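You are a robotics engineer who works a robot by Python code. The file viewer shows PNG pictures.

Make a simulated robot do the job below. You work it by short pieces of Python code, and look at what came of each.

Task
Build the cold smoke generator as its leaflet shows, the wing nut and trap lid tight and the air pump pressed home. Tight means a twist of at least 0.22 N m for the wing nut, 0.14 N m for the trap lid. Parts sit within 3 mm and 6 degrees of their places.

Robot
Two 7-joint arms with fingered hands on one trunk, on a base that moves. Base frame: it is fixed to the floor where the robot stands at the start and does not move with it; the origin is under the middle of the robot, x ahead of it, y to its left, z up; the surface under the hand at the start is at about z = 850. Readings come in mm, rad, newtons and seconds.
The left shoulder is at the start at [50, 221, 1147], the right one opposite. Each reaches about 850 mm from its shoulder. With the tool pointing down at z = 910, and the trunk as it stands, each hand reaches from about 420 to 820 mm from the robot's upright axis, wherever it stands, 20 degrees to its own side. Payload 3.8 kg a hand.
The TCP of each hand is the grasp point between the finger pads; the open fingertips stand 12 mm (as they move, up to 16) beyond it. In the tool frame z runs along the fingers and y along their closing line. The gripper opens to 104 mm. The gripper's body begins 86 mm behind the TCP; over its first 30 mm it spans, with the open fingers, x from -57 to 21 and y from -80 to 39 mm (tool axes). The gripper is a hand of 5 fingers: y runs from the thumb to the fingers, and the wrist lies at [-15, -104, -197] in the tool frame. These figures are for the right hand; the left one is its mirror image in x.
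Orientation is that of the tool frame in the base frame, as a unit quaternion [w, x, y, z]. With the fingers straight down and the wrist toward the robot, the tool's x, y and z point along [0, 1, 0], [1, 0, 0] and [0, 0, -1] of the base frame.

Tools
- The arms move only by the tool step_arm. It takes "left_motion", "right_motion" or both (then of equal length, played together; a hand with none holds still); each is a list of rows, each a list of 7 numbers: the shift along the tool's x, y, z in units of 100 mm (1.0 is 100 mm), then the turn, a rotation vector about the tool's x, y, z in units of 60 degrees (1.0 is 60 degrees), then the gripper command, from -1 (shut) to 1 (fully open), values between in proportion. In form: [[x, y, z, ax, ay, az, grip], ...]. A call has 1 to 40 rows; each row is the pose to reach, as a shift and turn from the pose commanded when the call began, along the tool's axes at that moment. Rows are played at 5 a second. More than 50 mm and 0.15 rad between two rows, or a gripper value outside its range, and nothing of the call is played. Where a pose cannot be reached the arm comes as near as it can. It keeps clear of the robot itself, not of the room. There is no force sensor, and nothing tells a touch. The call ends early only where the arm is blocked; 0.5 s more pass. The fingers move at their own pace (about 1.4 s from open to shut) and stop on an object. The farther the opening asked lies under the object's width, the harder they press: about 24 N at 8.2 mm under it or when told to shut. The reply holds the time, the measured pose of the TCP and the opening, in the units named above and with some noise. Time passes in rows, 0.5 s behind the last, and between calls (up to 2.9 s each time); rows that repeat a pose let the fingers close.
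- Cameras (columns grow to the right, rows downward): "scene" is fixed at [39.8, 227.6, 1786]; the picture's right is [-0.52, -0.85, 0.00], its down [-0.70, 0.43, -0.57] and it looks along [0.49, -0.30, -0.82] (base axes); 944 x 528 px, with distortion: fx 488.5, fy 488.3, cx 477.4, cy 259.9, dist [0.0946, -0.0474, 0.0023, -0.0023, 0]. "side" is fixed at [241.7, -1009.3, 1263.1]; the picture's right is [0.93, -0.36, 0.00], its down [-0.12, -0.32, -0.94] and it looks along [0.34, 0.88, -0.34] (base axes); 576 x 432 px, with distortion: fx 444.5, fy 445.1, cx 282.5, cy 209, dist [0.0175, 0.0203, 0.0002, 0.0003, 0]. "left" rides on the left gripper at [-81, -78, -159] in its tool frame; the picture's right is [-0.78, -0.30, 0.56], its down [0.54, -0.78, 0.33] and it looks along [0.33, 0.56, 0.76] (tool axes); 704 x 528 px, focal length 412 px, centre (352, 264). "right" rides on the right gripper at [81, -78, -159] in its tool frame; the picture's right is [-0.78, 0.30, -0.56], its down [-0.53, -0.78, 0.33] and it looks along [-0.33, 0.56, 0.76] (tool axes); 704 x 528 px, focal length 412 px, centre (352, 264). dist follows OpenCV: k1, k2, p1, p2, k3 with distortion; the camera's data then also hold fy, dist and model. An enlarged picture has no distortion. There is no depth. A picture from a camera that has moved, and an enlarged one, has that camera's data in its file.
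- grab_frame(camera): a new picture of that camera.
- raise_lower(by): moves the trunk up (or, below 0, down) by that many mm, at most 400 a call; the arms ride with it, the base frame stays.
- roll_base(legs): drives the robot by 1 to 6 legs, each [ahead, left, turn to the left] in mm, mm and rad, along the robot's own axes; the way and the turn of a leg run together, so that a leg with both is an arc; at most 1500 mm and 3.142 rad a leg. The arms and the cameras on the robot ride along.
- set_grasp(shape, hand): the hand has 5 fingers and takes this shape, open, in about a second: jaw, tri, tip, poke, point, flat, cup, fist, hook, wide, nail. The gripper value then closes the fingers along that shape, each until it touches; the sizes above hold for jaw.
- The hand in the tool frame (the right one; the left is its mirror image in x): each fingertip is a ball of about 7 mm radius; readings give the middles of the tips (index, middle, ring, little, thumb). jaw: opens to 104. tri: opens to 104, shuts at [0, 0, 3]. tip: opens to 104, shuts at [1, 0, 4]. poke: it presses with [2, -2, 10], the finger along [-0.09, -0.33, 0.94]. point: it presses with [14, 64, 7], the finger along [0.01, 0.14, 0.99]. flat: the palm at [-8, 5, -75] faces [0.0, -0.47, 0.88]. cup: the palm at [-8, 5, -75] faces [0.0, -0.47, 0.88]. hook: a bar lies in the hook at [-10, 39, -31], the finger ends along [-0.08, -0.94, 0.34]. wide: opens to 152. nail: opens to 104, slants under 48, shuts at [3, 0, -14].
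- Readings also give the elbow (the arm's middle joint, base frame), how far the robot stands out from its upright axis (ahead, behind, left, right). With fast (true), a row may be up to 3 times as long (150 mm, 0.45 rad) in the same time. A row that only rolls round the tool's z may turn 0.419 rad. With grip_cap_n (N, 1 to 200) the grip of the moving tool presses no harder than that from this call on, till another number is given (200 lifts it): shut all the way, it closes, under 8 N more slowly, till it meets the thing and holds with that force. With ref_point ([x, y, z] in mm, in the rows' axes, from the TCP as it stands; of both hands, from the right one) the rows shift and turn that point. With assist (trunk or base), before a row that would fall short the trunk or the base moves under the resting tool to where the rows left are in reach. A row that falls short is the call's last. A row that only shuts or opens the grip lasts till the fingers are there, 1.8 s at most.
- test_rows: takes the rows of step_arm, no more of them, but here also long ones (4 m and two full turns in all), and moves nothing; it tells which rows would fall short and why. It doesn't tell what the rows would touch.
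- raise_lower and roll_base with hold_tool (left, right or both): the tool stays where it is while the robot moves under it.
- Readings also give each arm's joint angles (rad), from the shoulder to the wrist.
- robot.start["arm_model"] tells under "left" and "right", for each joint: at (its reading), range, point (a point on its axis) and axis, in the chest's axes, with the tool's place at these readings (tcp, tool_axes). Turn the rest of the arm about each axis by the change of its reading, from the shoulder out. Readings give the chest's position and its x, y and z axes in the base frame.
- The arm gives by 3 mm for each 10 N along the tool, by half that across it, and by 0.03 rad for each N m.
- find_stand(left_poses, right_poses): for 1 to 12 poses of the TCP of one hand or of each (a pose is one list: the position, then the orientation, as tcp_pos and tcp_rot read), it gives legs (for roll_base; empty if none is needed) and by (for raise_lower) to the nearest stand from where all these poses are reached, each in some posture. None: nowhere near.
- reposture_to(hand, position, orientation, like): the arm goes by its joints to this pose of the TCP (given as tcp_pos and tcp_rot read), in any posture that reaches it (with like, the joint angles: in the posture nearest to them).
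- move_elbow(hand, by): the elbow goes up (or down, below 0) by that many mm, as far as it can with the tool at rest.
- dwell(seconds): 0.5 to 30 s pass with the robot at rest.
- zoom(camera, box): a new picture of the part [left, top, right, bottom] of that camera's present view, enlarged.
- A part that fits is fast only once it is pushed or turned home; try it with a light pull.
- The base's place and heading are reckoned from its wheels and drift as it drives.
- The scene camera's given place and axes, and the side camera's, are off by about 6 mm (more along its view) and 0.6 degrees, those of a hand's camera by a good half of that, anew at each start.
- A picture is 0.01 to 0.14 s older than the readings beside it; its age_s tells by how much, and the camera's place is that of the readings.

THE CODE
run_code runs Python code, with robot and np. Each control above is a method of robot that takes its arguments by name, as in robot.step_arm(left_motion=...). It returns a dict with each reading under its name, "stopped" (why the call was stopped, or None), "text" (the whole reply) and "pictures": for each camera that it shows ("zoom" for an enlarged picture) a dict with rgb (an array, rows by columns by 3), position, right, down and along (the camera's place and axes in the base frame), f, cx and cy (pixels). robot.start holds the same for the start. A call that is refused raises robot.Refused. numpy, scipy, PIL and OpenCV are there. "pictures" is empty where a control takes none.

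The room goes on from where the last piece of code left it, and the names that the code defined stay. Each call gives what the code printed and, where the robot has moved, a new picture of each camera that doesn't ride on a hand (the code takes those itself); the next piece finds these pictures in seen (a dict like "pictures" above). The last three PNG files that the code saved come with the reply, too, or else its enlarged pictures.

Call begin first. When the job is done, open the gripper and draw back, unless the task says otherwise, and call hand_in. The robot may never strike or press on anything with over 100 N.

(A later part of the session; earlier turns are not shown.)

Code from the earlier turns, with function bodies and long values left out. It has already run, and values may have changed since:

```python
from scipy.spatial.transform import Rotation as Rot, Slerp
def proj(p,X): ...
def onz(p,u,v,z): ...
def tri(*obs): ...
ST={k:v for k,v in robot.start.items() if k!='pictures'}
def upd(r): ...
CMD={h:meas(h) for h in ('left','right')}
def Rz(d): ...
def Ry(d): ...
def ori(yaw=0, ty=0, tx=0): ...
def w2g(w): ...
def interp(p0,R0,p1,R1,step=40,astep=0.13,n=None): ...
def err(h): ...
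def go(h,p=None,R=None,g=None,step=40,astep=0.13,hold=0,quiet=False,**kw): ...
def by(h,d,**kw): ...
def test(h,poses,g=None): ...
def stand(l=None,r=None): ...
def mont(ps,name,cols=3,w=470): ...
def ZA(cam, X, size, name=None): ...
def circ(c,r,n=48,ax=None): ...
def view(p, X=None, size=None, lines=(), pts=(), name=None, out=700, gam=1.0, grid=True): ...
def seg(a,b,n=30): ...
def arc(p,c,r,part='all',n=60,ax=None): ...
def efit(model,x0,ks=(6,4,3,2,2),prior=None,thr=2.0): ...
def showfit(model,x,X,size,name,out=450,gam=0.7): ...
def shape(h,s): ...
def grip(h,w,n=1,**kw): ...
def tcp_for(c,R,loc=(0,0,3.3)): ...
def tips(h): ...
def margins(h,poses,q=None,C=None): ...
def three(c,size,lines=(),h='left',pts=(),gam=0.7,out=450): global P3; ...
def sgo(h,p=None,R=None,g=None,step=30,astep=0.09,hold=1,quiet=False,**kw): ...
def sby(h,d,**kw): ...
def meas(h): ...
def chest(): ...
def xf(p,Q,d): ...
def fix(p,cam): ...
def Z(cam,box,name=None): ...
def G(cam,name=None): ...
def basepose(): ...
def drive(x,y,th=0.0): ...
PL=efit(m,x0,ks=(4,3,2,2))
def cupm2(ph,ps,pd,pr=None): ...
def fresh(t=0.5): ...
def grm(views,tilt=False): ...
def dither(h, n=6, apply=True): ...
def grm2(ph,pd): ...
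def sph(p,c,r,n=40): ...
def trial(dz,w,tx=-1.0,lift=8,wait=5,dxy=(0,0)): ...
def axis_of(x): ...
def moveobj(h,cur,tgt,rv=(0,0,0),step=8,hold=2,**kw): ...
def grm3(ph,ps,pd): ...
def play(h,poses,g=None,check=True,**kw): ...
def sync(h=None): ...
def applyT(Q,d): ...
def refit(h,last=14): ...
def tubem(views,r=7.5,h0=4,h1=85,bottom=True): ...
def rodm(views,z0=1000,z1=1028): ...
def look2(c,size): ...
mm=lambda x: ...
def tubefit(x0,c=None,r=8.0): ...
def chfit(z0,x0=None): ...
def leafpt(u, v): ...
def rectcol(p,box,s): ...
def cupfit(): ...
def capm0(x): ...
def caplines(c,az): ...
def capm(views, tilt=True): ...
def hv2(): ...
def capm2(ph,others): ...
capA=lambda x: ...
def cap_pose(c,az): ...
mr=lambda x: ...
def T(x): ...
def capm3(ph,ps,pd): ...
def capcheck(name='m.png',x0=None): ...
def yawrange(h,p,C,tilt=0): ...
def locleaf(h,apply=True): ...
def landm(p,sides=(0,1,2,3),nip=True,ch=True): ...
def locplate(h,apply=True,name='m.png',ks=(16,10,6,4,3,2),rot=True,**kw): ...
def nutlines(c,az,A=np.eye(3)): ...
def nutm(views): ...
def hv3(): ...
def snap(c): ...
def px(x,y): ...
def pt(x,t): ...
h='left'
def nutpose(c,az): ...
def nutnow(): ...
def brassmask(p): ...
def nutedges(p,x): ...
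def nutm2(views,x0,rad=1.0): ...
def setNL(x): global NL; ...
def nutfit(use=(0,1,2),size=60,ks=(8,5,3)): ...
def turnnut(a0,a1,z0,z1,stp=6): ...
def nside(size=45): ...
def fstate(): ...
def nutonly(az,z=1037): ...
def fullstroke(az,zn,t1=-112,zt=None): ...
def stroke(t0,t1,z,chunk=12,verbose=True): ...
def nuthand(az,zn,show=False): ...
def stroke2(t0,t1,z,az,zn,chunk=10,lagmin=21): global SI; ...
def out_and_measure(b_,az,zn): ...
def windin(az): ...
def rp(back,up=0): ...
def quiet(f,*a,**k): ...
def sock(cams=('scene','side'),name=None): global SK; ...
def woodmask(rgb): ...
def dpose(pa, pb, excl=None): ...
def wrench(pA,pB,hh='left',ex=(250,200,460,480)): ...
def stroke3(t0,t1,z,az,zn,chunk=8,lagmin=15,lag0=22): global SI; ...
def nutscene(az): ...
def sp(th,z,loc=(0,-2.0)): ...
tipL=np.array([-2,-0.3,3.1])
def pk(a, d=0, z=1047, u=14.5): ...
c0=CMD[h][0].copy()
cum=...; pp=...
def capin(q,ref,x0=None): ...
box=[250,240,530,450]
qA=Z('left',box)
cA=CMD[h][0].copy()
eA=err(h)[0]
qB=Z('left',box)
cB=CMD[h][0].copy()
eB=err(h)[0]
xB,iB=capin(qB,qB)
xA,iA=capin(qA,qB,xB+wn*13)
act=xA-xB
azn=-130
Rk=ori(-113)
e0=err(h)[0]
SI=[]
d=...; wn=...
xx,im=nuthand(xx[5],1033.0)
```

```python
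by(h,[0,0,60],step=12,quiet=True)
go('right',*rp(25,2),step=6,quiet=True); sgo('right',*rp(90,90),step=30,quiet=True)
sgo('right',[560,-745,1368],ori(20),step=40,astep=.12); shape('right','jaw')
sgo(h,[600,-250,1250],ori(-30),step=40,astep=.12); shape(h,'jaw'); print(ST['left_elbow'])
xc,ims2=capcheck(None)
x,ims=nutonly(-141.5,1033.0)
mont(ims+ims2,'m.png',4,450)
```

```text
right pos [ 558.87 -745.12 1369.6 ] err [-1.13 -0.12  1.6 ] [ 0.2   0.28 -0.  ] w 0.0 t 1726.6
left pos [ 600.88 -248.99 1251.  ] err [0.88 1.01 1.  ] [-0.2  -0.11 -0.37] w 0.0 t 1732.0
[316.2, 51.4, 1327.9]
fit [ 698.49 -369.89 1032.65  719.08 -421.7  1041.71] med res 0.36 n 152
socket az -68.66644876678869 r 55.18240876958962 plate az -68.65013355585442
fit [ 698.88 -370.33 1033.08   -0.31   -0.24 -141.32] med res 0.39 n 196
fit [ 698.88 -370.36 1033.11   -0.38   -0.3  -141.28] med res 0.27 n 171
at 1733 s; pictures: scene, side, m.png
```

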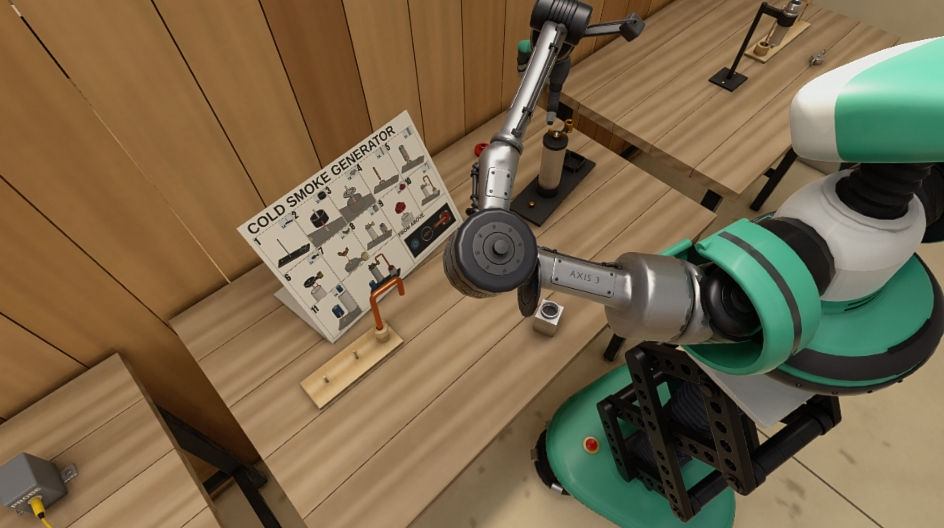

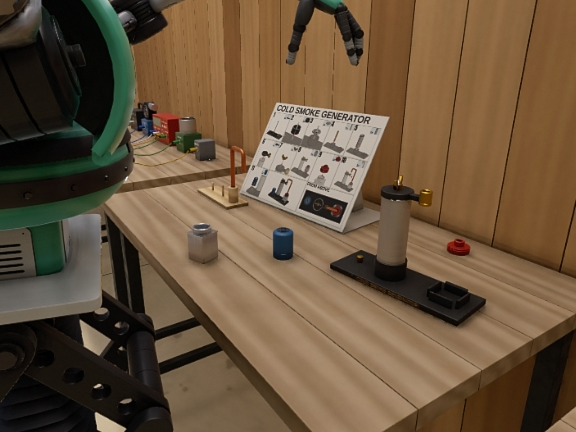

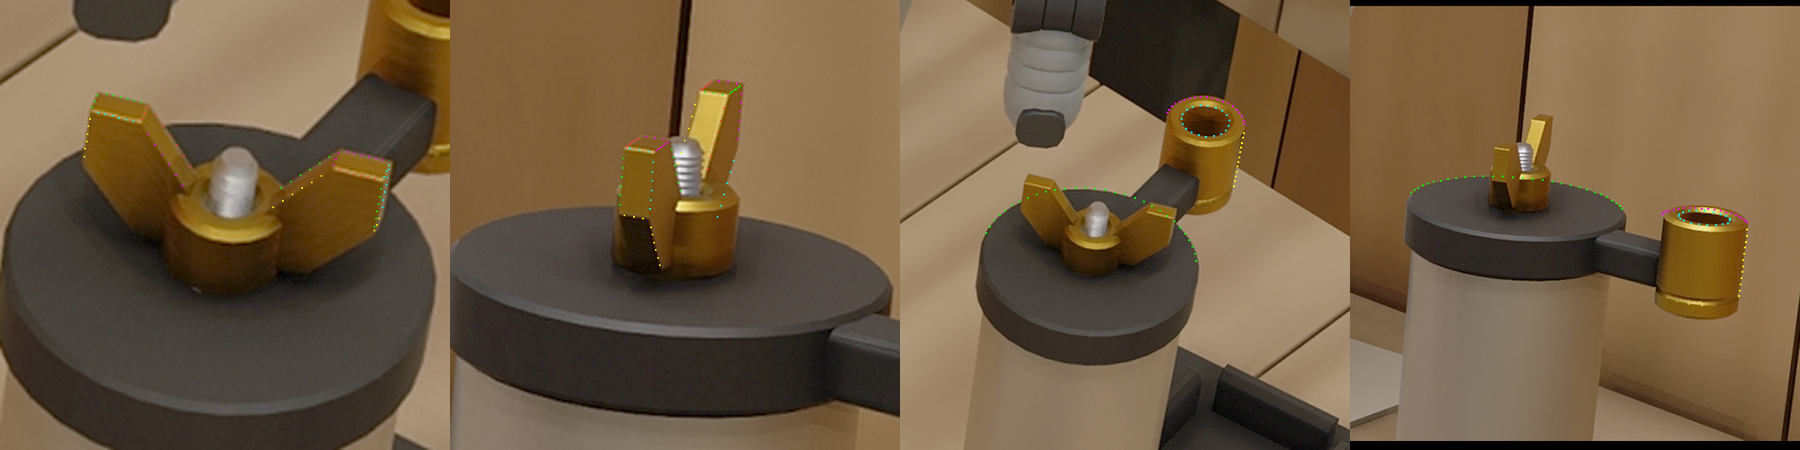

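```python
a=Z('scene',[290,170,470,340]); view(a,name='m1.png',out=1300,gam=.9,grid=False)
JC=np.array([385,-147,885.]); JH=np.r_[np.array([698.9,-370.3])+Rz(PL[2])[:2,0]*120,872]
VJ=look2(JC,110); VH=look2(JH,110)
mont([view(q,JC,110,out=600,gam=.7) for q in VJ]+[view(q,JH,110,out=600,gam=.5) for q in VH],'m.png',2,600)
```

```text
at 1733 s; pictures: m1.png, m.png
```

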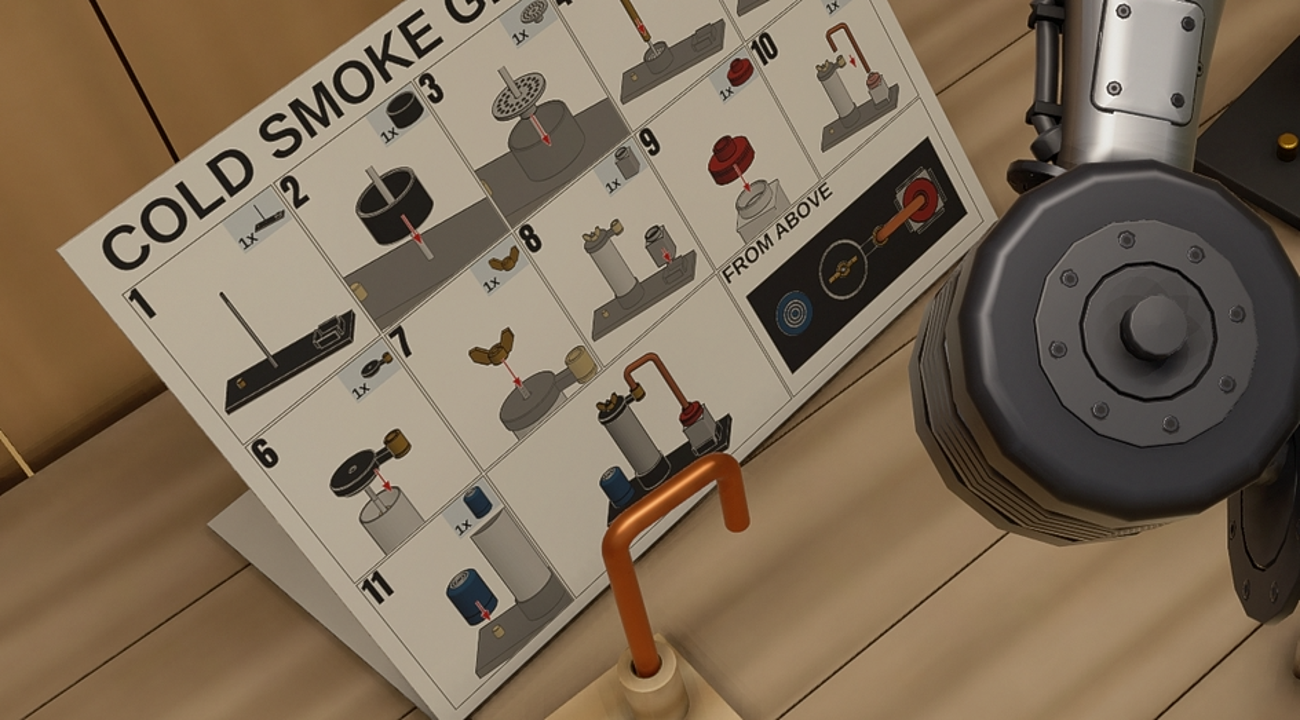

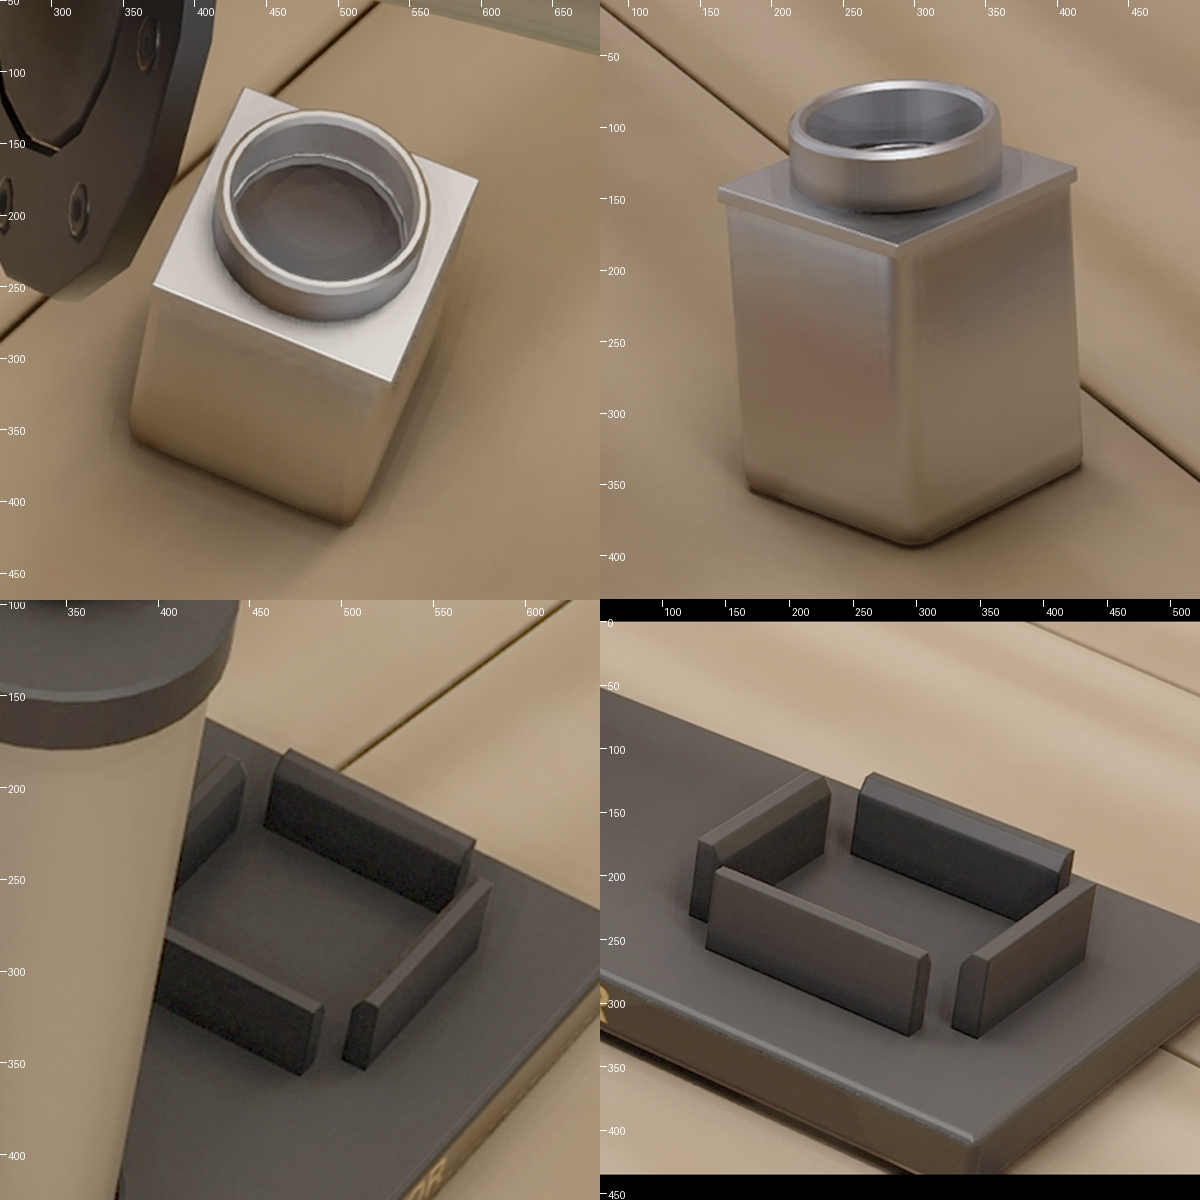

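```python
def uvv(p,x,y,c,size,out=600):
    uv=proj(p,c); hh=size*p['f']/((np.array(c)-p['position'])@p['along'])/2
    x0,y0,x1,y1=[int(round(a)) for a in (uv[0]-hh,uv[1]-hh,uv[0]+hh,uv[1]+hh)]; s=out/(x1-x0)
    return p,((x%out)+0.5)/s-0.5+x0,((y%out)+0.5)/s-0.5+y0
for k,pts in ((0,[(245,88),(478,180),(392,380),(155,284)]),(1,[(120,188),(300,245),(476,167)])):
    for x,y in pts: print(k,onz(*uvv(VJ[k],x,y,JC,110),911))
print(tri(uvv(VJ[0],322,197,JC,110),uvv(VJ[1],295,118,JC,110)))
print(tri(uvv(VJ[0],478,180,JC,110),uvv(VJ[1],300,245,JC,110)),tri(uvv(VJ[0],392,380,JC,110),uvv(VJ[1],120,188,JC,110)),tri(uvv(VJ[0],245,88,JC,110),uvv(VJ[1],476,167,JC,110)))
# holder: near long wall far end (outer top, outer bottom); end wall corners
for a,b in (((316,1014),(922,958)),((302,1076),(909,1036)),((377,1008),(989,961)),((365,1070),(977,1038)),((492,884),(1096,884)),((476,840),(1074,851)),((290,749),(873,772))):
    print(tri(uvv(VH[0],*a,JH,110),uvv(VH[1],*b,JH,110)))
```

```text
0 [ 415.99 -153.    911.  ]
0 [ 378.64 -178.09  911.  ]
0 [ 353.65 -140.86  911.  ]
0 [ 390.89 -115.79  911.  ]
1 [ 354.18 -145.68  911.  ]
1 [ 379.45 -182.75  911.  ]
1 [ 416.48 -157.94  911.  ]
(array([ 386.09, -147.5 ,  920.9 ]), array([0.09, 0.09]))
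(array([ 379.74, -178.97,  909.25]), array([0.39, 0.39])) (array([ 354.52, -141.62,  909.27]), array([0.23, 0.23])) (array([ 417.09, -153.84,  909.19]), array([0.29, 0.29]))
(array([ 739.8 , -484.69,  855.95]), array([8.37, 8.37]))
(array([ 739.81, -484.58,  839.63]), array([8.08, 8.08]))
(array([ 739.11, -496.78,  858.81]), array([13.3, 13.3]))
(array([ 738.92, -496.89,  842.94]), array([13.32, 13.32]))
(array([ 737.99, -517.1 ,  884.12]), array([15.63, 15.63]))
(array([ 739.05, -513.37,  890.96]), array([11.99, 11.99]))
(array([ 743.69, -476.49,  900.81]), array([7.32, 7.32]))
at 1733 s; pictures: none, as the robot has not moved
```

```python
Bp=Rz(PL[2]); O=np.array([698.9,-370.3,0])
for k,pts in ((0,[(302,1076),(365,1070),(478,947),(264,828)]),(1,[(706,948),(909,1036),(977,1038),(1086,959),(690,914),(851,853)])):
    for x,y in pts: print(k,Bp.T@(onz(*uvv(VH[k],x,y,JH,110),863.5)-O))
```

```text
0 [ 89.82 -20.41 863.5 ]
0 [ 98.14 -28.63 863.5 ]
0 [138.16 -28.46 863.5 ]
0 [140.96  19.37 863.5 ]
1 [ 98.31 -28.11 863.5 ]
1 [138.13 -27.97 863.5 ]
1 [146.48 -19.59 863.5 ]
1 [146.65  20.4  863.5 ]
1 [ 89.85 -19.46 863.5 ]
1 [ 98.23  23.89 863.5 ]
at 1733 s; pictures: none, as the robot has not moved
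```

```python
def holdm(views):
    def m(x):
        c=np.array([x[0],x[1],0]); ho,hi,zb,zt_,L=x[3:8]; o=[]
        for p in views:
            sc=p['position'][2]>1500
            for k in range(4):
                B=Rz(x[2]+90*k); cam=B.T@(np.array(p['position'])-c)
                P=lambda a,b,z:c+B@np.array([a,b,z])
                if sc and k==2: continue
                lo=-L*.85 if not(sc and k==3) else -L*.2
                o.append((p,seg(P(ho,lo,zt_),P(ho,L*.85,zt_),12)))
                if cam[0]>ho:
                    o.append((p,seg(P(ho,lo,zb),P(ho,L*.85,zb),12)))
                    o.append((p,seg(P(ho,L,zb+2),P(ho,L,zt_-2),6)))
                    if not sc or k!=3: o.append((p,seg(P(ho,-L,zb+2),P(ho,-L,zt_-2),6)))
                elif k==1: o.append((p,seg(P(hi,-L*.6,zb),P(hi,L*.85,zb),12)))
        return o
    return m
c=O+Bp@[118.2,0.2,0]; m=holdm(VH)
xh=efit(m,[c[0],c[1],PL[2],28.3,23.5,863.5,879.5,20],ks=(8,5,3,2,2))
i1=showfit(m,xh,JH,100,None,out=600,gam=.5)
def jarm(views,neck=True):
    def m(x):
        A=Rot.from_rotvec(np.radians([x[3],x[4],0])).as_matrix(); c=np.array(x[:3]); B=A@Rz(x[5]); o=[]
        hs,zp,zn,rn=(x[6:10] if len(x)>6 else JP)
        for p in views:
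            cam=B.T@(np.array(p['position'])-c)
            for k in range(4):
                Q=B@Rz(90*k); cm=Rz(90*k).T@cam; P=lambda a,b,z:c+Q@np.array([a,b,z])
                if cm[0]>hs:
                    o.append((p,seg(P(hs,-hs*.9,zp),P(hs,hs*.9,zp),12))); o.append((p,seg(P(hs-1,-hs*.7,0.3),P(hs-1,hs*.7,0.3),12)))
                else:
                    o.append((p,seg(P(hs,-hs*.95,zp),P(hs,-hs*.7,zp),4))); o.append((p,seg(P(hs,hs*.95,zp),P(hs,hs*.7,zp),4)))
            if neck: o.append((p,arc(p,c+A[:,2]*(zn-.5),rn,'back',ax=A,n=24)))
        return o
    return m
m=jarm(VJ); xj=efit(m,[385.8,-147.7,850,0,0,33.9,22.5,59.2,71,19],ks=(6,4,3,2,2),prior=[5,5,2,.01,.01,5,2,2,2,2]); JP=xj[6:10]
i2=showfit(m,xj,JC,100,None,out=600,gam=.7); mont(i1+i2,'m.png',2,600)
print(Bp.T@(np.r_[xh[:2],0]-O))
```

```text
fit [ 741.91 -480.12  -68.44   28.5    23.3   863.39  879.36   19.82] med res 0.24 n 160
fit [ 385.61 -147.43  849.39    0.      0.     33.77   22.74   59.86   70.26   19.33] med res 0.29 n 169
[117.94   0.07   0.  ]
at 1733 s; pictures: m.png
```

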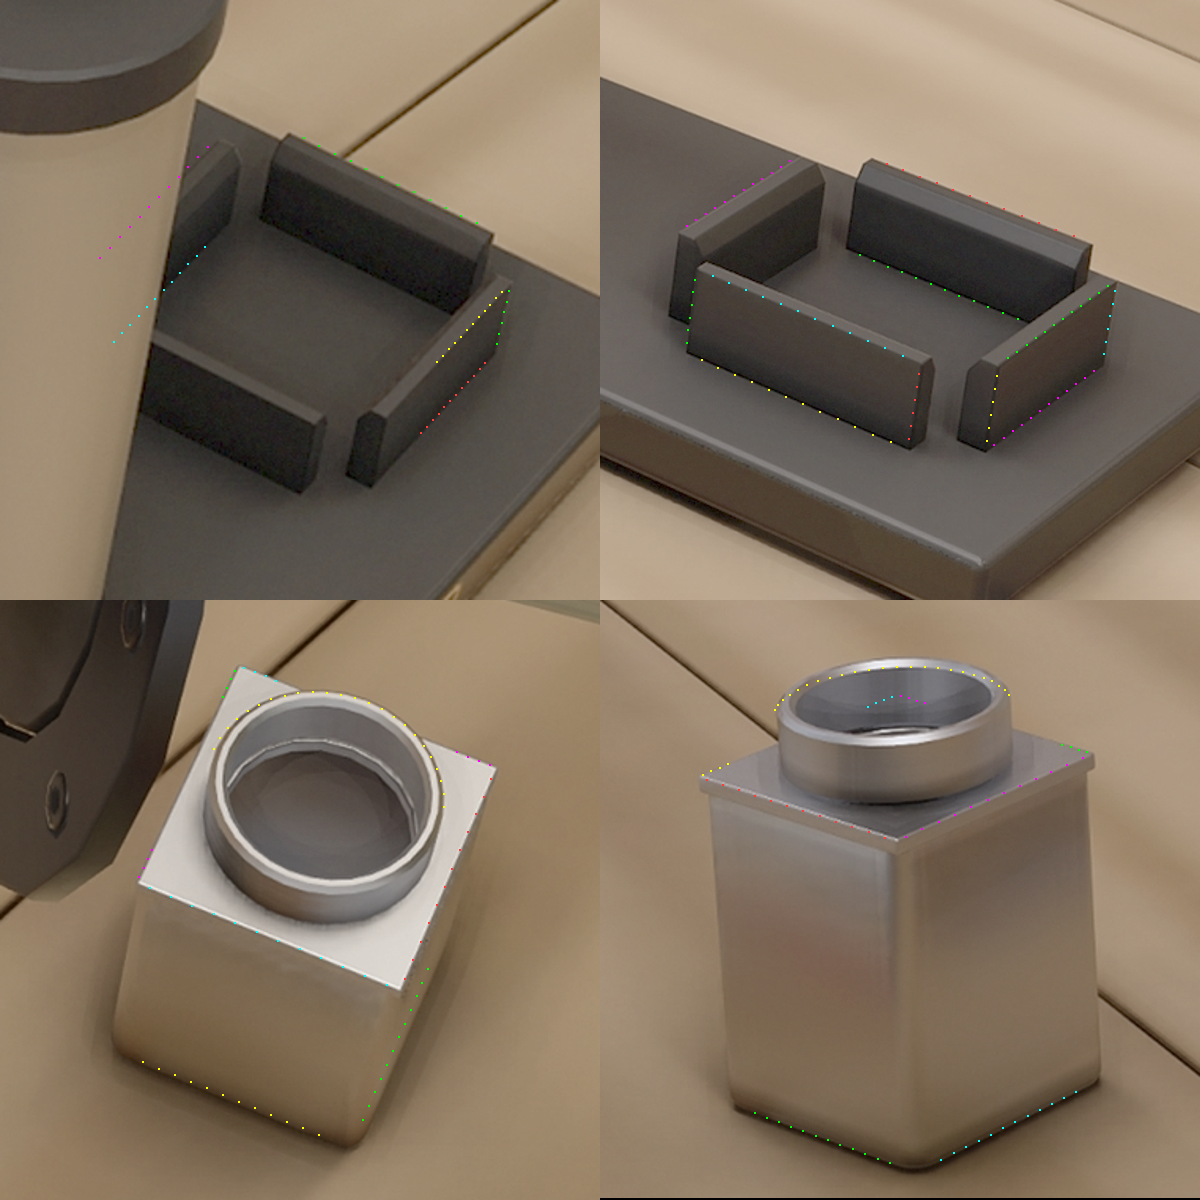

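```python
JH=np.array([741.9,-480.1,863.5]); JA=-68.5
print(ST['right_joint angles'],ST['left_joint angles'],chest(),basepose())
for yaw in (33.8,123.8):
    print(yaw,stand(r=[([385.6,-147.4,895],ori(yaw)),([385.6,-147.4,1000],ori(yaw))]))
for yaw in (-20,21.4,60,111.4):
    print('holder',yaw,stand(r=[([741.9,-480.1,908],ori(yaw)),([741.9,-480.1,1000],ori(yaw))]))
for yaw in (20,50,80):
    print('lid R',yaw,stand(r=[([916,-308,862],ori(yaw)),([916,-308,1000],ori(yaw))]))
for yaw in (0,-30,-60):
    print('lid L',yaw,stand(l=[([916,-308,862],ori(yaw)),([916,-308,1000],ori(yaw))]))
LC=np.array([916.3,-308.4,863]); VL=look2(LC,80); mont([view(q,LC,70,out=600,gam=.7) for q in VL],'m.png',2,600)
```

```text
[0.236, 2.447, 0.094, 1.616, -0.517, 1.154, 2.887] [2.1, 1.021, -1.538, 1.895, 1.716, -1.299, 0.4] (array([ 121.11, -406.07, 1249.7 ]), array([[ 1.  , -0.01,  0.05],
       [ 0.01,  1.  ,  0.  ],
       [-0.05,  0.  ,  1.  ]])) (np.float64(136.70630331859394), np.float64(-406.9531470822202), np.float64(0.007791930160792554))
33.8 legs: []
by: 0.0
123.8 legs: []
by: -100.0
holder -20 legs: []
by: -100.0
holder 21.4 legs: []
by: -100.0
holder 60 legs: [[75.0, 0.0, 0.0]]
by: -100.0
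holder 111.4 legs: [[75.0, 75.0, 0.0], [0.0, 0.0, 0.262]]
by: -100.0
lid R 20 legs: [[75.0, 75.0, 0.0], [0.0, 0.0, 0.524]]
by: -100.0
lid R 50 legs: [[75.0, 75.0, 0.0], [0.0, 0.0, 0.524]]
by: -100.0
lid R 80 legs: [[75.0, 0.0, 0.0], [0.0, 0.0, 1.047]]
by: -100.0
lid L 0 legs: [[75.0, 0.0, 0.0], [0.0, 0.0, -0.262]]
by: -100.0
lid L -30 legs: [[75.0, 0.0, 0.0], [0.0, 0.0, -0.524]]
by: -100.0
lid L -60 legs: [[75.0, 0.0, 0.0], [0.0, 0.0, -0.524]]
by: -100.0
at 1733 s; pictures: scene, side, m.png
```

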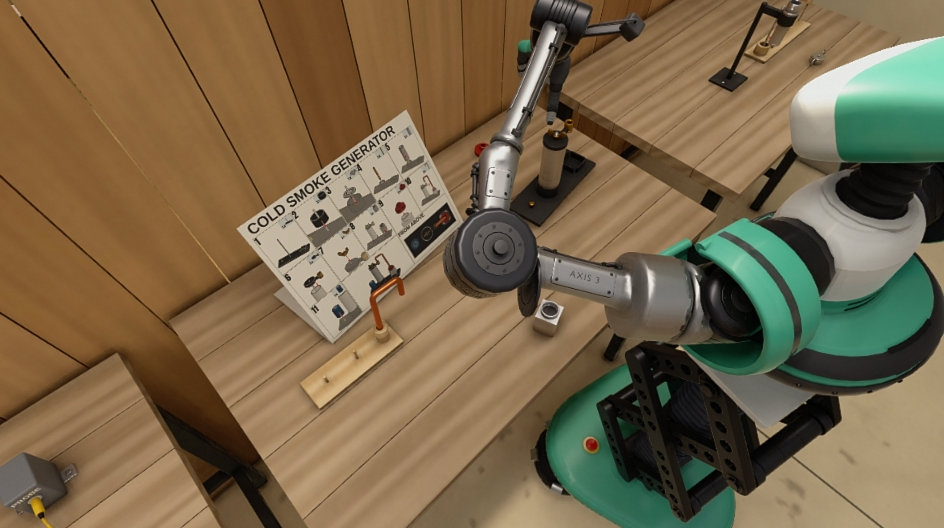

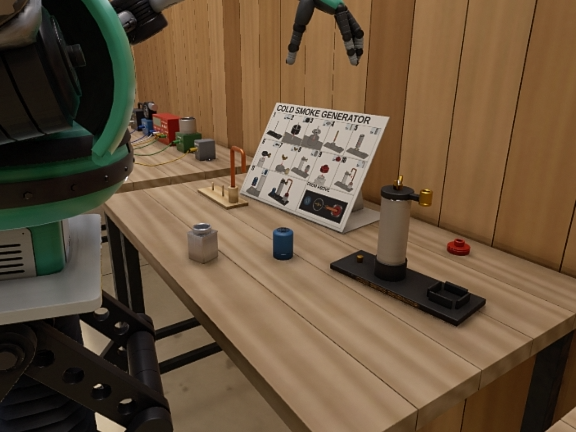

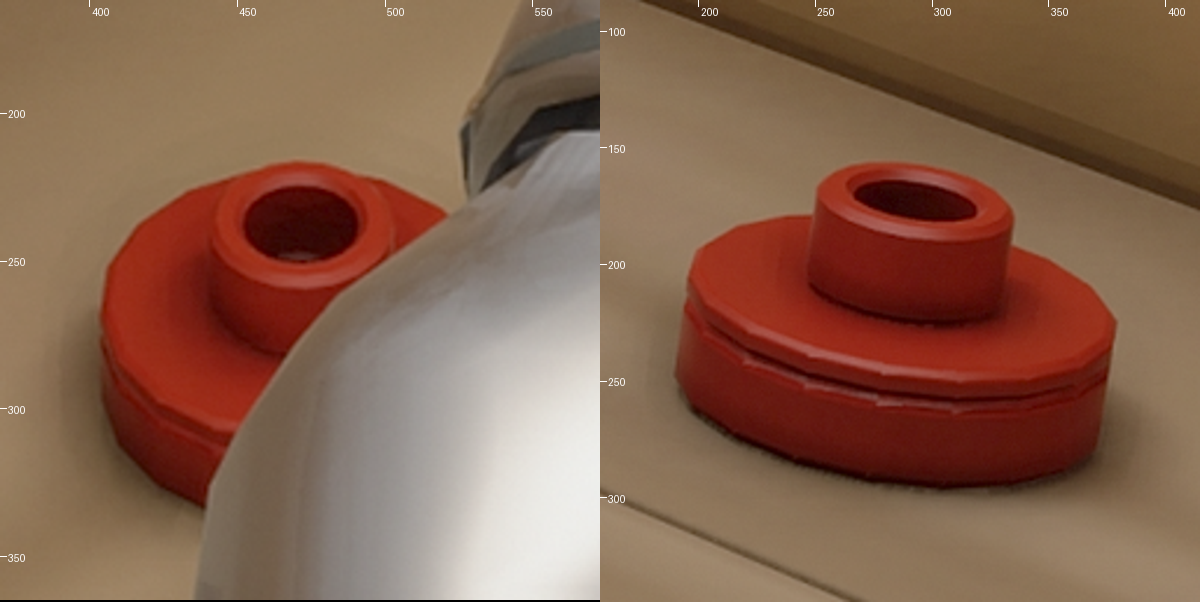

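```python
print([np.round(j['range'],2).tolist() for j in robot.start['arm_model']['right']['joints']] if 'joints' in robot.start['arm_model']['right'] else robot.start['arm_model']['right'].keys())
sgo('left',[400,230,1330],ori(25),step=40,astep=.12); print(ST['left_elbow'],ST['left_joint angles'])
fresh(); 
r=upd(robot.reposture_to(hand='right',position=list(map(float,ST['right_tcp_pos'])),orientation=list(map(float,ST['right_tcp_rot'])),like=[-0.047,2.046,0.728,1.59,2.114,-1.452,0.04])); sync()
print(r['stopped'],ST['right_joint angles'])
r=upd(robot.raise_lower(by=-100)); sync(); print(r['text'])
```

```text
dict_keys(['at', 'range', 'point', 'axis', 'slides', 'tcp', 'tool_axes'])
left pos [ 405.    234.06 1328.7 ] err [ 5.    4.06 -1.3 ] [ 0.   0.  -0.3] w 98.5 t 1737.7
[148.0, 112.7, 1252.2] [2.232, 1.676, -1.134, 1.471, 1.258, -1.943, 0.024]
None [-0.045, 2.042, 0.719, 1.602, 2.11, -1.445, 0.038]
clock: 1744.6
left_tcp_pos: [402.9, 234.4, 1231.6]
left_tcp_rot: [0.002, 0.539, 0.842, 0.001]
left_gripper_width: 98.5
left_shape: jaw
left_fingertips: [[-6.4, 58.0, 3.4], [11.0, 59.0, 4.4], [27.0, 59.9, 0.9], [42.5, 55.9, -19.5], [-0.7, -58.2, 2.2]]
left_joint angles: [1.609, 1.848, -0.55, 1.485, 1.482, -1.834, 0.031]
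left_elbow: [122.9, 103.0, 1170.2]
right_tcp_pos: [559.7, -744.4, 1270.3]
right_tcp_rot: [0.002, 0.575, 0.818, 0.001]
right_gripper_width: 103.3
right_shape: jaw
right_fingertips: [[5.9, 57.9, 3.6], [-11.1, 59.3, 4.2], [-27.4, 59.1, 1.0], [-42.1, 55.1, -18.3], [-0.1, -59.7, 2.4]]
right_joint angles: [0.188, 2.009, 0.651, 1.667, 2.121, -1.485, 0.065]
right_elbow: [212.1, -881.2, 1277.2]
trunk travel left (down, up): [-216.0, 240.0]
robot x, y, heading: [137.3, -406.2, 0.007]
stands out: [499.0, 376.0, 710.0, 551.0]
chest position: [150.5, -404.3, 1142.1]
chest axes: [[0.9886, 0.0062, -0.1505], [-0.0063, 1.0, -0.0001], [0.1505, 0.0011, 0.9886]]
at 1745 s; pictures: scene, side
```

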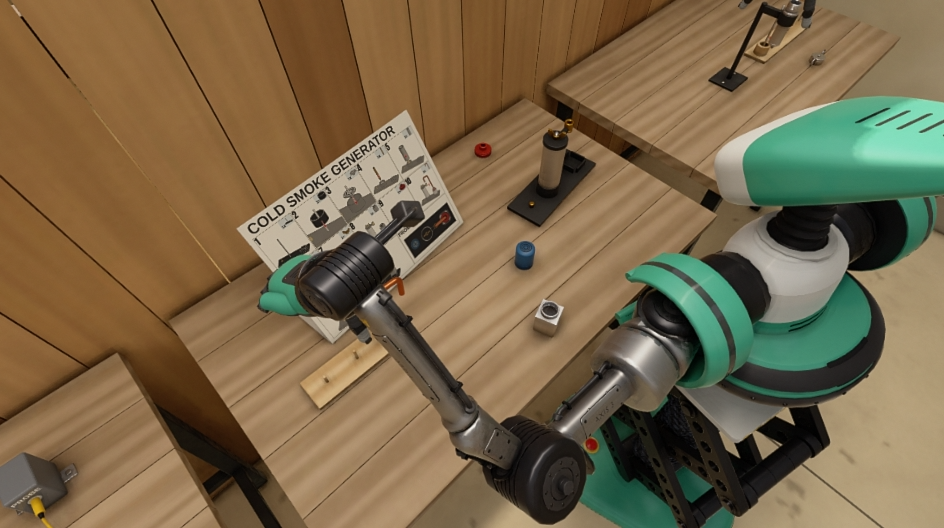

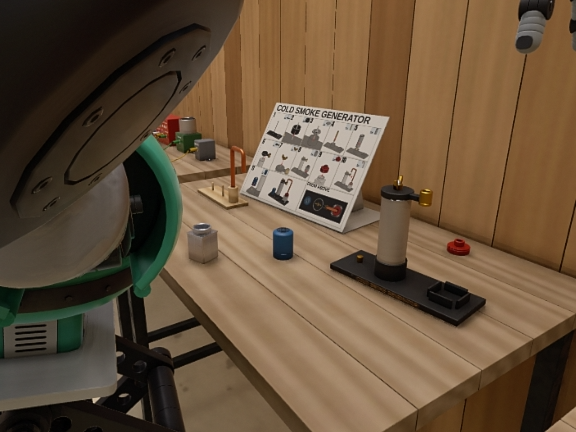

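```python
h='right'; shape(h,'tri')
p0,R0=CMD[h]; RJ=ori(123.8)
way=interp(p0,R0,np.array([480,-330,1120.]),ori(80),80,.3)+interp(np.array([480,-330,1120.]),ori(80),np.array([385.6,-147.4,1000]),RJ,60,.3)+[(np.array([385.6,-147.4,z]),RJ) for z in (950,898,950,1000)]
way+=interp(np.array([385.6,-147.4,1000]),RJ,np.array([560,-480,1000]),ori(40),80,.3)+[(np.array([650,-500,980.]),ori(21.5)),(np.array([742,-480,960.]),ori(21.5)),(np.array([742,-480,910.]),ori(21.5))]
print(test(h,way,g=0.3)); print(margins(h,way))
```

```text
right hand would fall short: row 6, 7, 8, 9, 10, 11, 12, 13, 14, 15, 16, 17 (row 6: joint 2 at its end (1 is at the shoulder); short by 4.0 mm and 0.017 rad; another posture of the arm reaches the last pose; with assist the robot looks for a place from which the rows are in reach)
right fingertips at the last pose, as now bent (base frame): [[791.0, -450.0, 904.0], [800.0, -466.0, 904.0], [745.0, -505.0, 961.0], [747.0, -517.0, 965.0], [687.0, -501.0, 906.0]]
[(0, 0.55), (0, 0.54), (0, 0.46), (0, 0.37), (0, 0.19), (2, 0.0), (37, 0.0), (78, 0.0), (123, 0.0), (172, 0.0), (177, 0.0), (187, 0.0), (177, 0.0), (172, 0.0), (102, 0.0), (38, 0.0), (0, 0.02), (0, 0.2), (0, 0.22), (0, 0.21), (0, 0.01), (0, 0.0)]
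at 1746 s; pictures: scene, side
```

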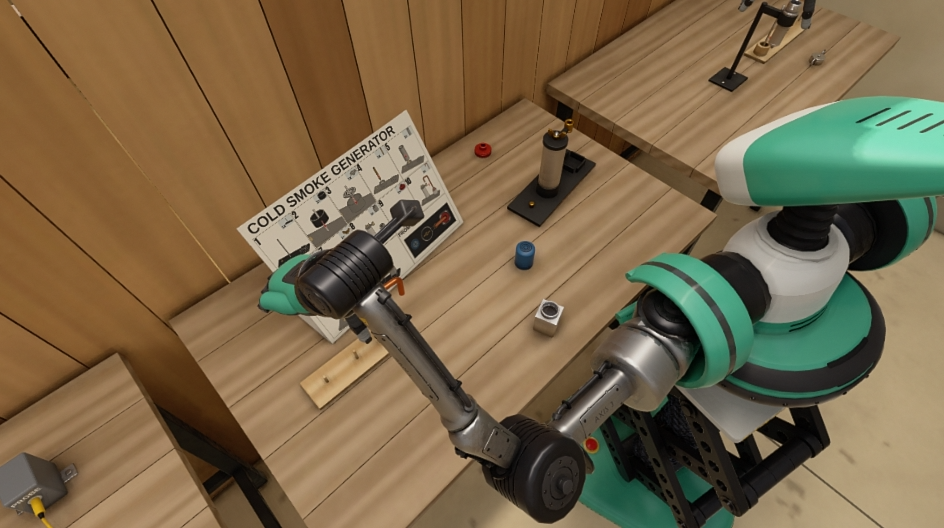

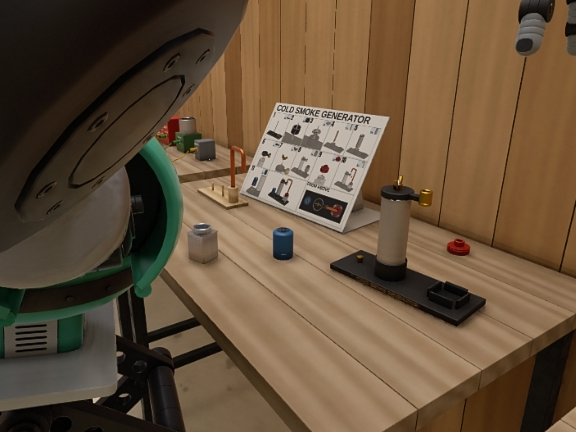

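```python
print(np.round(robot.start['arm_model']['right']['range'],2))
def Cat(x,y,thd,dz=0,pitch=.15,fw=13): return (np.array([x,y,1142+dz])+Rz(thd)@[fw,2,0],Rz(thd)@Ry(np.degrees(pitch)))
def wayJ(yaw):
    RJ=ori(yaw); w=interp(np.array([560,-600,1150.]),ori(40),np.array([450,-250,1020.]),ori(min(yaw,90)),80,.3)+interp(np.array([450,-250,1020.]),ori(min(yaw,90)),np.array([385.6,-147.4,990]),RJ,60,.3)+[(np.array([385.6,-147.4,z]),RJ) for z in (950,898,950,990)]
    w+=interp(np.array([385.6,-147.4,990]),RJ,np.array([560,-480,990]),ori(30),80,.3)+[(np.array([650,-500,980.]),ori(21.5)),(np.array([742,-480,960.]),ori(21.5)),(np.array([742,-480,910.]),ori(21.5))]
    return w
for (x_,y_,t_) in ((100,-380,29),(110,-350,35),(90,-330,25),(120,-380,40),(100,-300,30)):
    for yaw in (33.8,123.8):
        m_=margins(h,wayJ(yaw),C=Cat(x_,y_,t_)); print(x_,y_,t_,yaw,max(a for a,b in m_),[b for a,b in m_])
```

```text
[[-1.15  2.97]
 [-0.4   2.57]
 [-2.57  2.57]
 [ 0.03  2.51]
 [-2.86  2.86]
 [-2.01  2.01]
 [-3.    3.  ]]
100 -380 29 33.8 67 [0.14, 0.0, 0.0, 0.0, 0.06, 0.0, 0.0, 0.0, 0.0, 0.0, 0.0, 0.0, 0.0, 0.0, 0.0, 0.0, 0.0, 0.21, 0.57, 0.57]
100 -380 29 123.8 20 [0.2, 0.09, 0.04, 0.07, 0.17, 0.25, 0.12, 0.0, 0.0, 0.0, 0.0, 0.0, 0.19, 0.12, 0.01, 0.0, 0.0, 0.0, 0.21, 0.57, 0.57]
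110 -350 35 33.8 69 [0.12, 0.0, 0.0, 0.0, 0.0, 0.0, 0.0, 0.0, 0.0, 0.0, 0.0, 0.0, 0.0, 0.0, 0.0, 0.0, 0.0, 0.14, 0.46, 0.47]
110 -350 35 123.8 44 [0.15, 0.04, 0.0, 0.0, 0.0, 0.07, 0.17, 0.29, 0.28, 0.29, 0.28, 0.29, 0.1, 0.0, 0.0, 0.0, 0.0, 0.0, 0.14, 0.46, 0.47]
90 -330 25 33.8 44 [0.24, 0.06, 0.0, 0.0, 0.0, 0.04, 0.0, 0.0, 0.0, 0.0, 0.0, 0.0, 0.01, 0.0, 0.0, 0.0, 0.02, 0.31, 0.66, 0.67]
90 -330 25 123.8 5 [0.27, 0.17, 0.09, 0.08, 0.15, 0.22, 0.2, 0.05, 0.03, 0.0, 0.03, 0.05, 0.24, 0.1, 0.02, 0.0, 0.0, 0.02, 0.31, 0.66, 0.67]
120 -380 40 33.8 76 [0.05, 0.0, 0.0, 0.0, 0.0, 0.0, 0.07, 0.18, 0.17, 0.18, 0.17, 0.18, 0.0, 0.0, 0.0, 0.0, 0.0, 0.05, 0.37, 0.37]
120 -380 40 123.8 60 [0.11, 0.0, 0.0, 0.0, 0.0, 0.06, 0.17, 0.3, 0.28, 0.29, 0.28, 0.3, 0.09, 0.0, 0.0, 0.0, 0.0, 0.0, 0.05, 0.37, 0.37]
100 -300 30 33.8 65 [0.16, 0.02, 0.0, 0.0, 0.0, 0.0, 0.0, 0.0, 0.0, 0.0, 0.0, 0.0, 0.0, 0.0, 0.0, 0.0, 0.0, 0.25, 0.58, 0.58]
100 -300 30 123.8 27 [0.16, 0.14, 0.02, 0.0, 0.0, 0.06, 0.13, 0.24, 0.22, 0.17, 0.22, 0.24, 0.07, 0.0, 0.0, 0.0, 0.0, 0.0, 0.25, 0.58, 0.58]
at 1746 s; pictures: none, as the robot has not moved
```

```python
def wayJ(yaw=123.8):
    RJ=ori(yaw); A=np.array([520,-230,1010.]); B=np.array([600,-490,990.])
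    w=interp(np.array([580,-560,1150.]),ori(50),A,ori(90),120,.4)+interp(A,ori(90),np.array([385.6,-147.4,1000]),RJ,80,.3)+[(np.array([385.6,-147.4,z]),RJ) for z in (898,1000)]
    w+=[(A,ori(90))]+interp(A,ori(90),B,ori(45),100,.3)+[(np.array([680,-520,980.]),ori(25)),(np.array([742,-480,960.]),ori(21.5)),(np.array([742,-480,910.]),ori(21.5))]
    return w
for (x_,y_,t_) in ((60,-330,20),(60,-300,22),(40,-300,25),(70,-360,25),(40,-340,25),(50,-270,18),(30,-300,15)):
    m_=margins(h,wayJ(),C=Cat(x_,y_,t_)); print(x_,y_,t_,max(a for a,b in m_),[b for a,b in m_])
```

```text
60 -330 20 16 [0.52, 0.46, 0.48, 0.25, 0.13, 0.0, 0.0, 0.0, 0.25, 0.44, 0.39, 0.41, 0.63, 0.49, 0.46]
60 -300 22 0 [0.47, 0.43, 0.42, 0.39, 0.27, 0.1, 0.05, 0.1, 0.39, 0.39, 0.36, 0.41, 0.63, 0.61, 0.58]
40 -300 25 0 [0.43, 0.47, 0.46, 0.45, 0.33, 0.17, 0.12, 0.17, 0.45, 0.42, 0.41, 0.46, 0.68, 0.66, 0.63]
70 -360 25 13 [0.42, 0.37, 0.4, 0.29, 0.15, 0.0, 0.0, 0.0, 0.29, 0.37, 0.3, 0.3, 0.51, 0.6, 0.56]
40 -340 25 0 [0.54, 0.47, 0.49, 0.33, 0.21, 0.04, 0.0, 0.04, 0.33, 0.46, 0.4, 0.43, 0.65, 0.57, 0.54]
50 -270 18 0 [0.63, 0.53, 0.5, 0.37, 0.27, 0.11, 0.06, 0.11, 0.37, 0.47, 0.46, 0.53, 0.75, 0.52, 0.47]
30 -300 15 21 [0.72, 0.59, 0.41, 0.19, 0.09, 0.0, 0.0, 0.0, 0.19, 0.41, 0.58, 0.61, 0.57, 0.34, 0.28]
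at 1746 s; pictures: none, as the robot has not moved
```

```python
drive(45,-295,basepose()[2]); bx,by0,bt=basepose(); drive(bx,by0,np.radians(25))
print(meas('right')[0],meas('left')[0],ST['left_elbow'],ST['right_elbow'])
sgo(h,[600,-560,1150],ori(45),step=35)
ims=locplate(h,apply=False)
```

```text
base [  44.02 -291.73   -0.  ] None []
base [  48.41 -290.62    0.44] None []
[ 574.02 -423.51 1268.7 ] [  20.87  398.66 1229.9 ] [-172.8, 161.9, 1172.3] [317.5, -692.8, 1279.1]
right pos [ 599.43 -560.19 1149.6 ] err [-0.57 -0.19 -0.4 ] [0.04 0.11 0.12] w 102.8 t 1751.9
fit [-1.02  1.06 -0.2 ] med res 0.27 n 169
at 1752 s; pictures: scene, side, m.png
```

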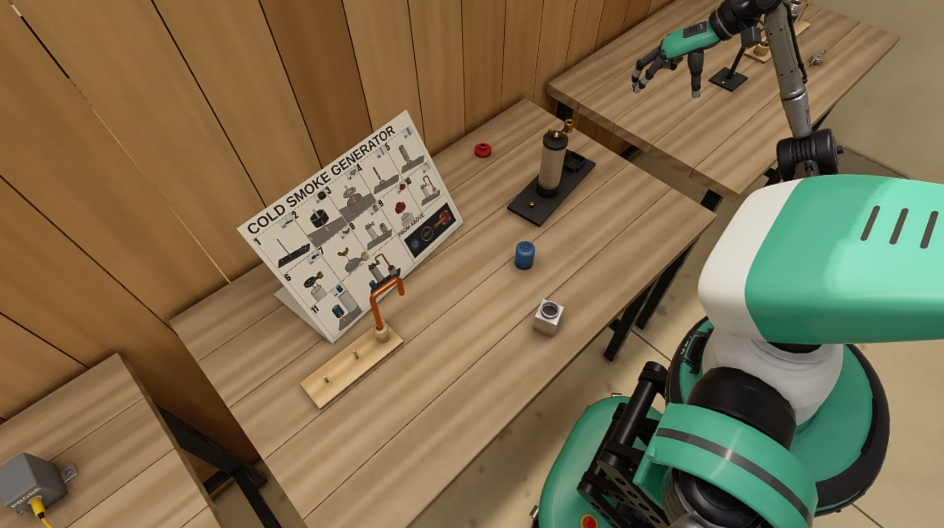

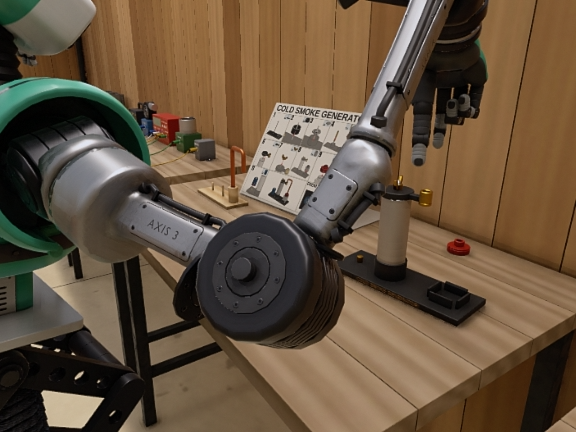

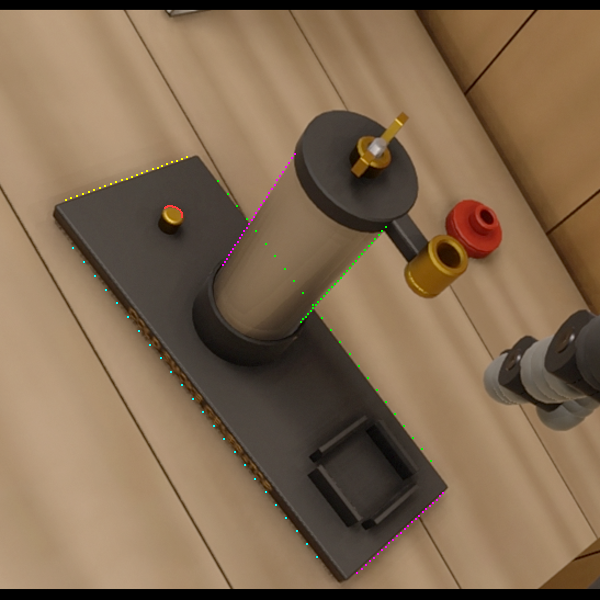

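```python
ims=locplate(h,apply=True,name=None); print(ST['right_elbow'])
r=upd(robot.move_elbow(hand='right',by=120)); print(ST['right_elbow'],r['stopped'])
RJ=ori(123.8); JX=np.array([385.6,-147.4,0])
sgo(h,[520,-260,1080],ori(88),step=35,g=w2g(76)); print(ST['right_elbow'])
sgo(h,JX+[0,0,970],RJ,step=25); print(ST['right_elbow'],ST['right_joint angles'],ST['right_fingertips'])
tp=tips(h)
mont(three(JX+[0,0,925],150,lines=[circ(t,7.3) for t in tp[[0,1,4]]]+[P for _,P in jarm([G('side')])(xj)][:0]+[circ(JX+[0,0,920.5],19.3)],h=h,out=600),'m.png',3,600)
```

```text
fit [-1.03  1.06 -0.18] med res 0.27 n 169
[342.7, -716.8, 1090.1]
[306.0, -737.4, 1126.6] None
right pos [ 521.21 -259.02 1080.6 ] err [1.21 0.98 0.6 ] [-0.01 -0.34  0.03] w 74.6 t 1757.7
[403.3, -660.1, 1204.9]
right pos [ 387.79 -145.79  970.5 ] err [2.19 1.61 0.5 ] [ 0.29 -0.15 -0.11] w 74.6 t 1760.8
[454.5, -548.6, 1226.2] [-0.937, 2.361, 1.168, 2.093, 2.243, -0.82, -0.703] [[9.1, 45.1, 4.8], [-9.5, 44.2, 4.1], [-24.9, -7.7, -55.7], [-37.0, -7.4, -62.8], [0.2, -46.7, 3.1]]
at 1761 s; pictures: scene, side, m.png
```

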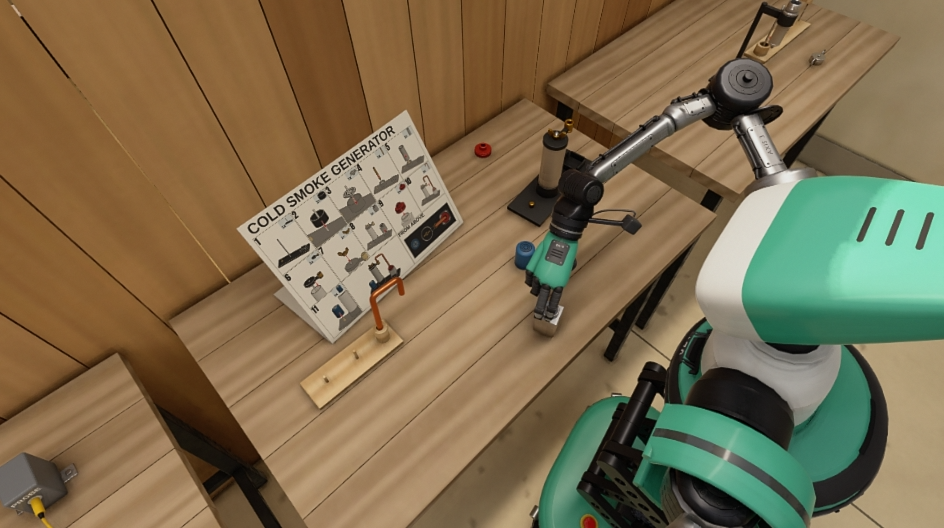

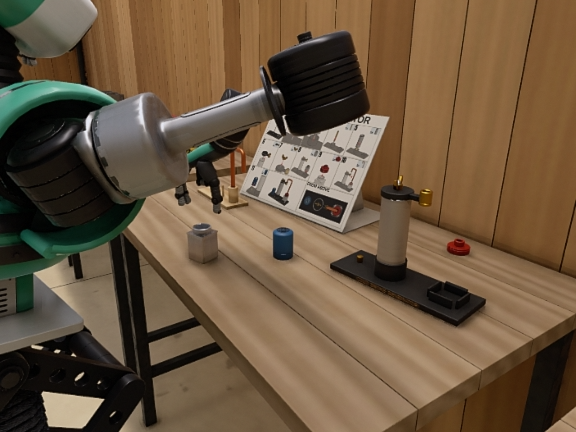

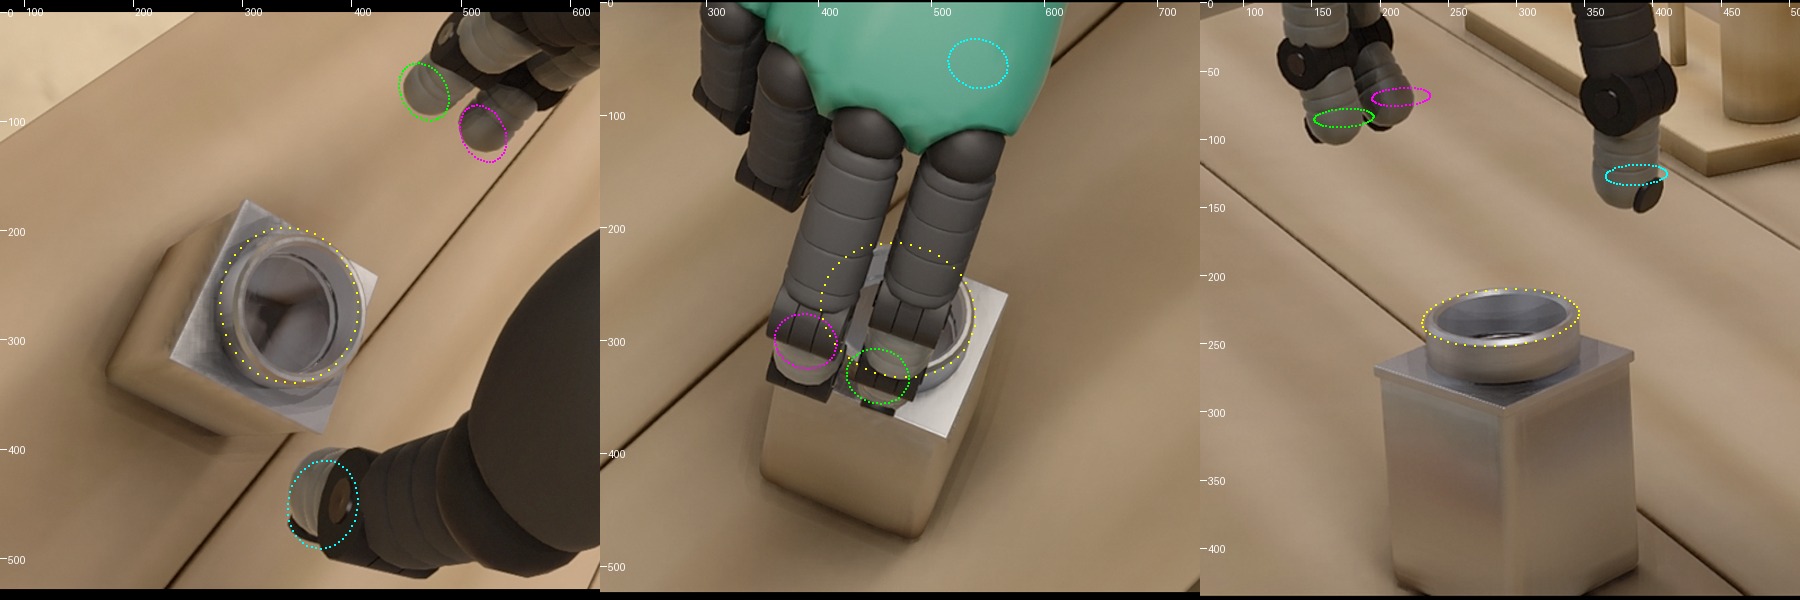

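```python
sgo(h,JX+[0,0,898],RJ,step=15)
grip(h,50,2); grip(h,38,3); fresh(.5); print(ST['right_fingertips'])
def hr(): return Z('right',[200,230,480,440])
a=hr(); sby(h,[0,0,8],step=3); b=hr(); fresh(3); c=hr()
q=ZA('side',JX+[0,0,890],110)
mont([a,b,c,view(q,JX+[0,0,890],110,out=450)],'m.png',4,450)
```

```text
right pos [ 386.19 -145.29  898.7 ] err [0.59 2.11 0.7 ] [ 0.29 -0.15 -0.11] w 74.6 t 1762.9
right w 50.9 [[7.8, 31.8, 4.2], [-9.1, 31.9, 4.2], [-24.2, -6.8, -55.9], [-37.0, -7.7, -61.9], [0.2, -33.7, 3.4]]
right w 40.8 [[9.1, 27.5, 4.2], [-8.7, 27.6, 4.2], [-24.9, -4.8, -65.8], [-36.8, -4.4, -70.1], [-0.4, -28.7, 2.7]]
[[9.1, 27.5, 4.2], [-8.7, 27.6, 4.2], [-24.6, -4.1, -65.8], [-36.8, -4.4, -70.1], [-0.4, -28.7, 2.7]]
right pos [ 385.79 -146.29  906.6 ] err [0.19 1.11 0.6 ] [ 0.29 -0.15 -0.11] w 40.7 t 1768.3
at 1771 s; pictures: scene, side, m.png
```

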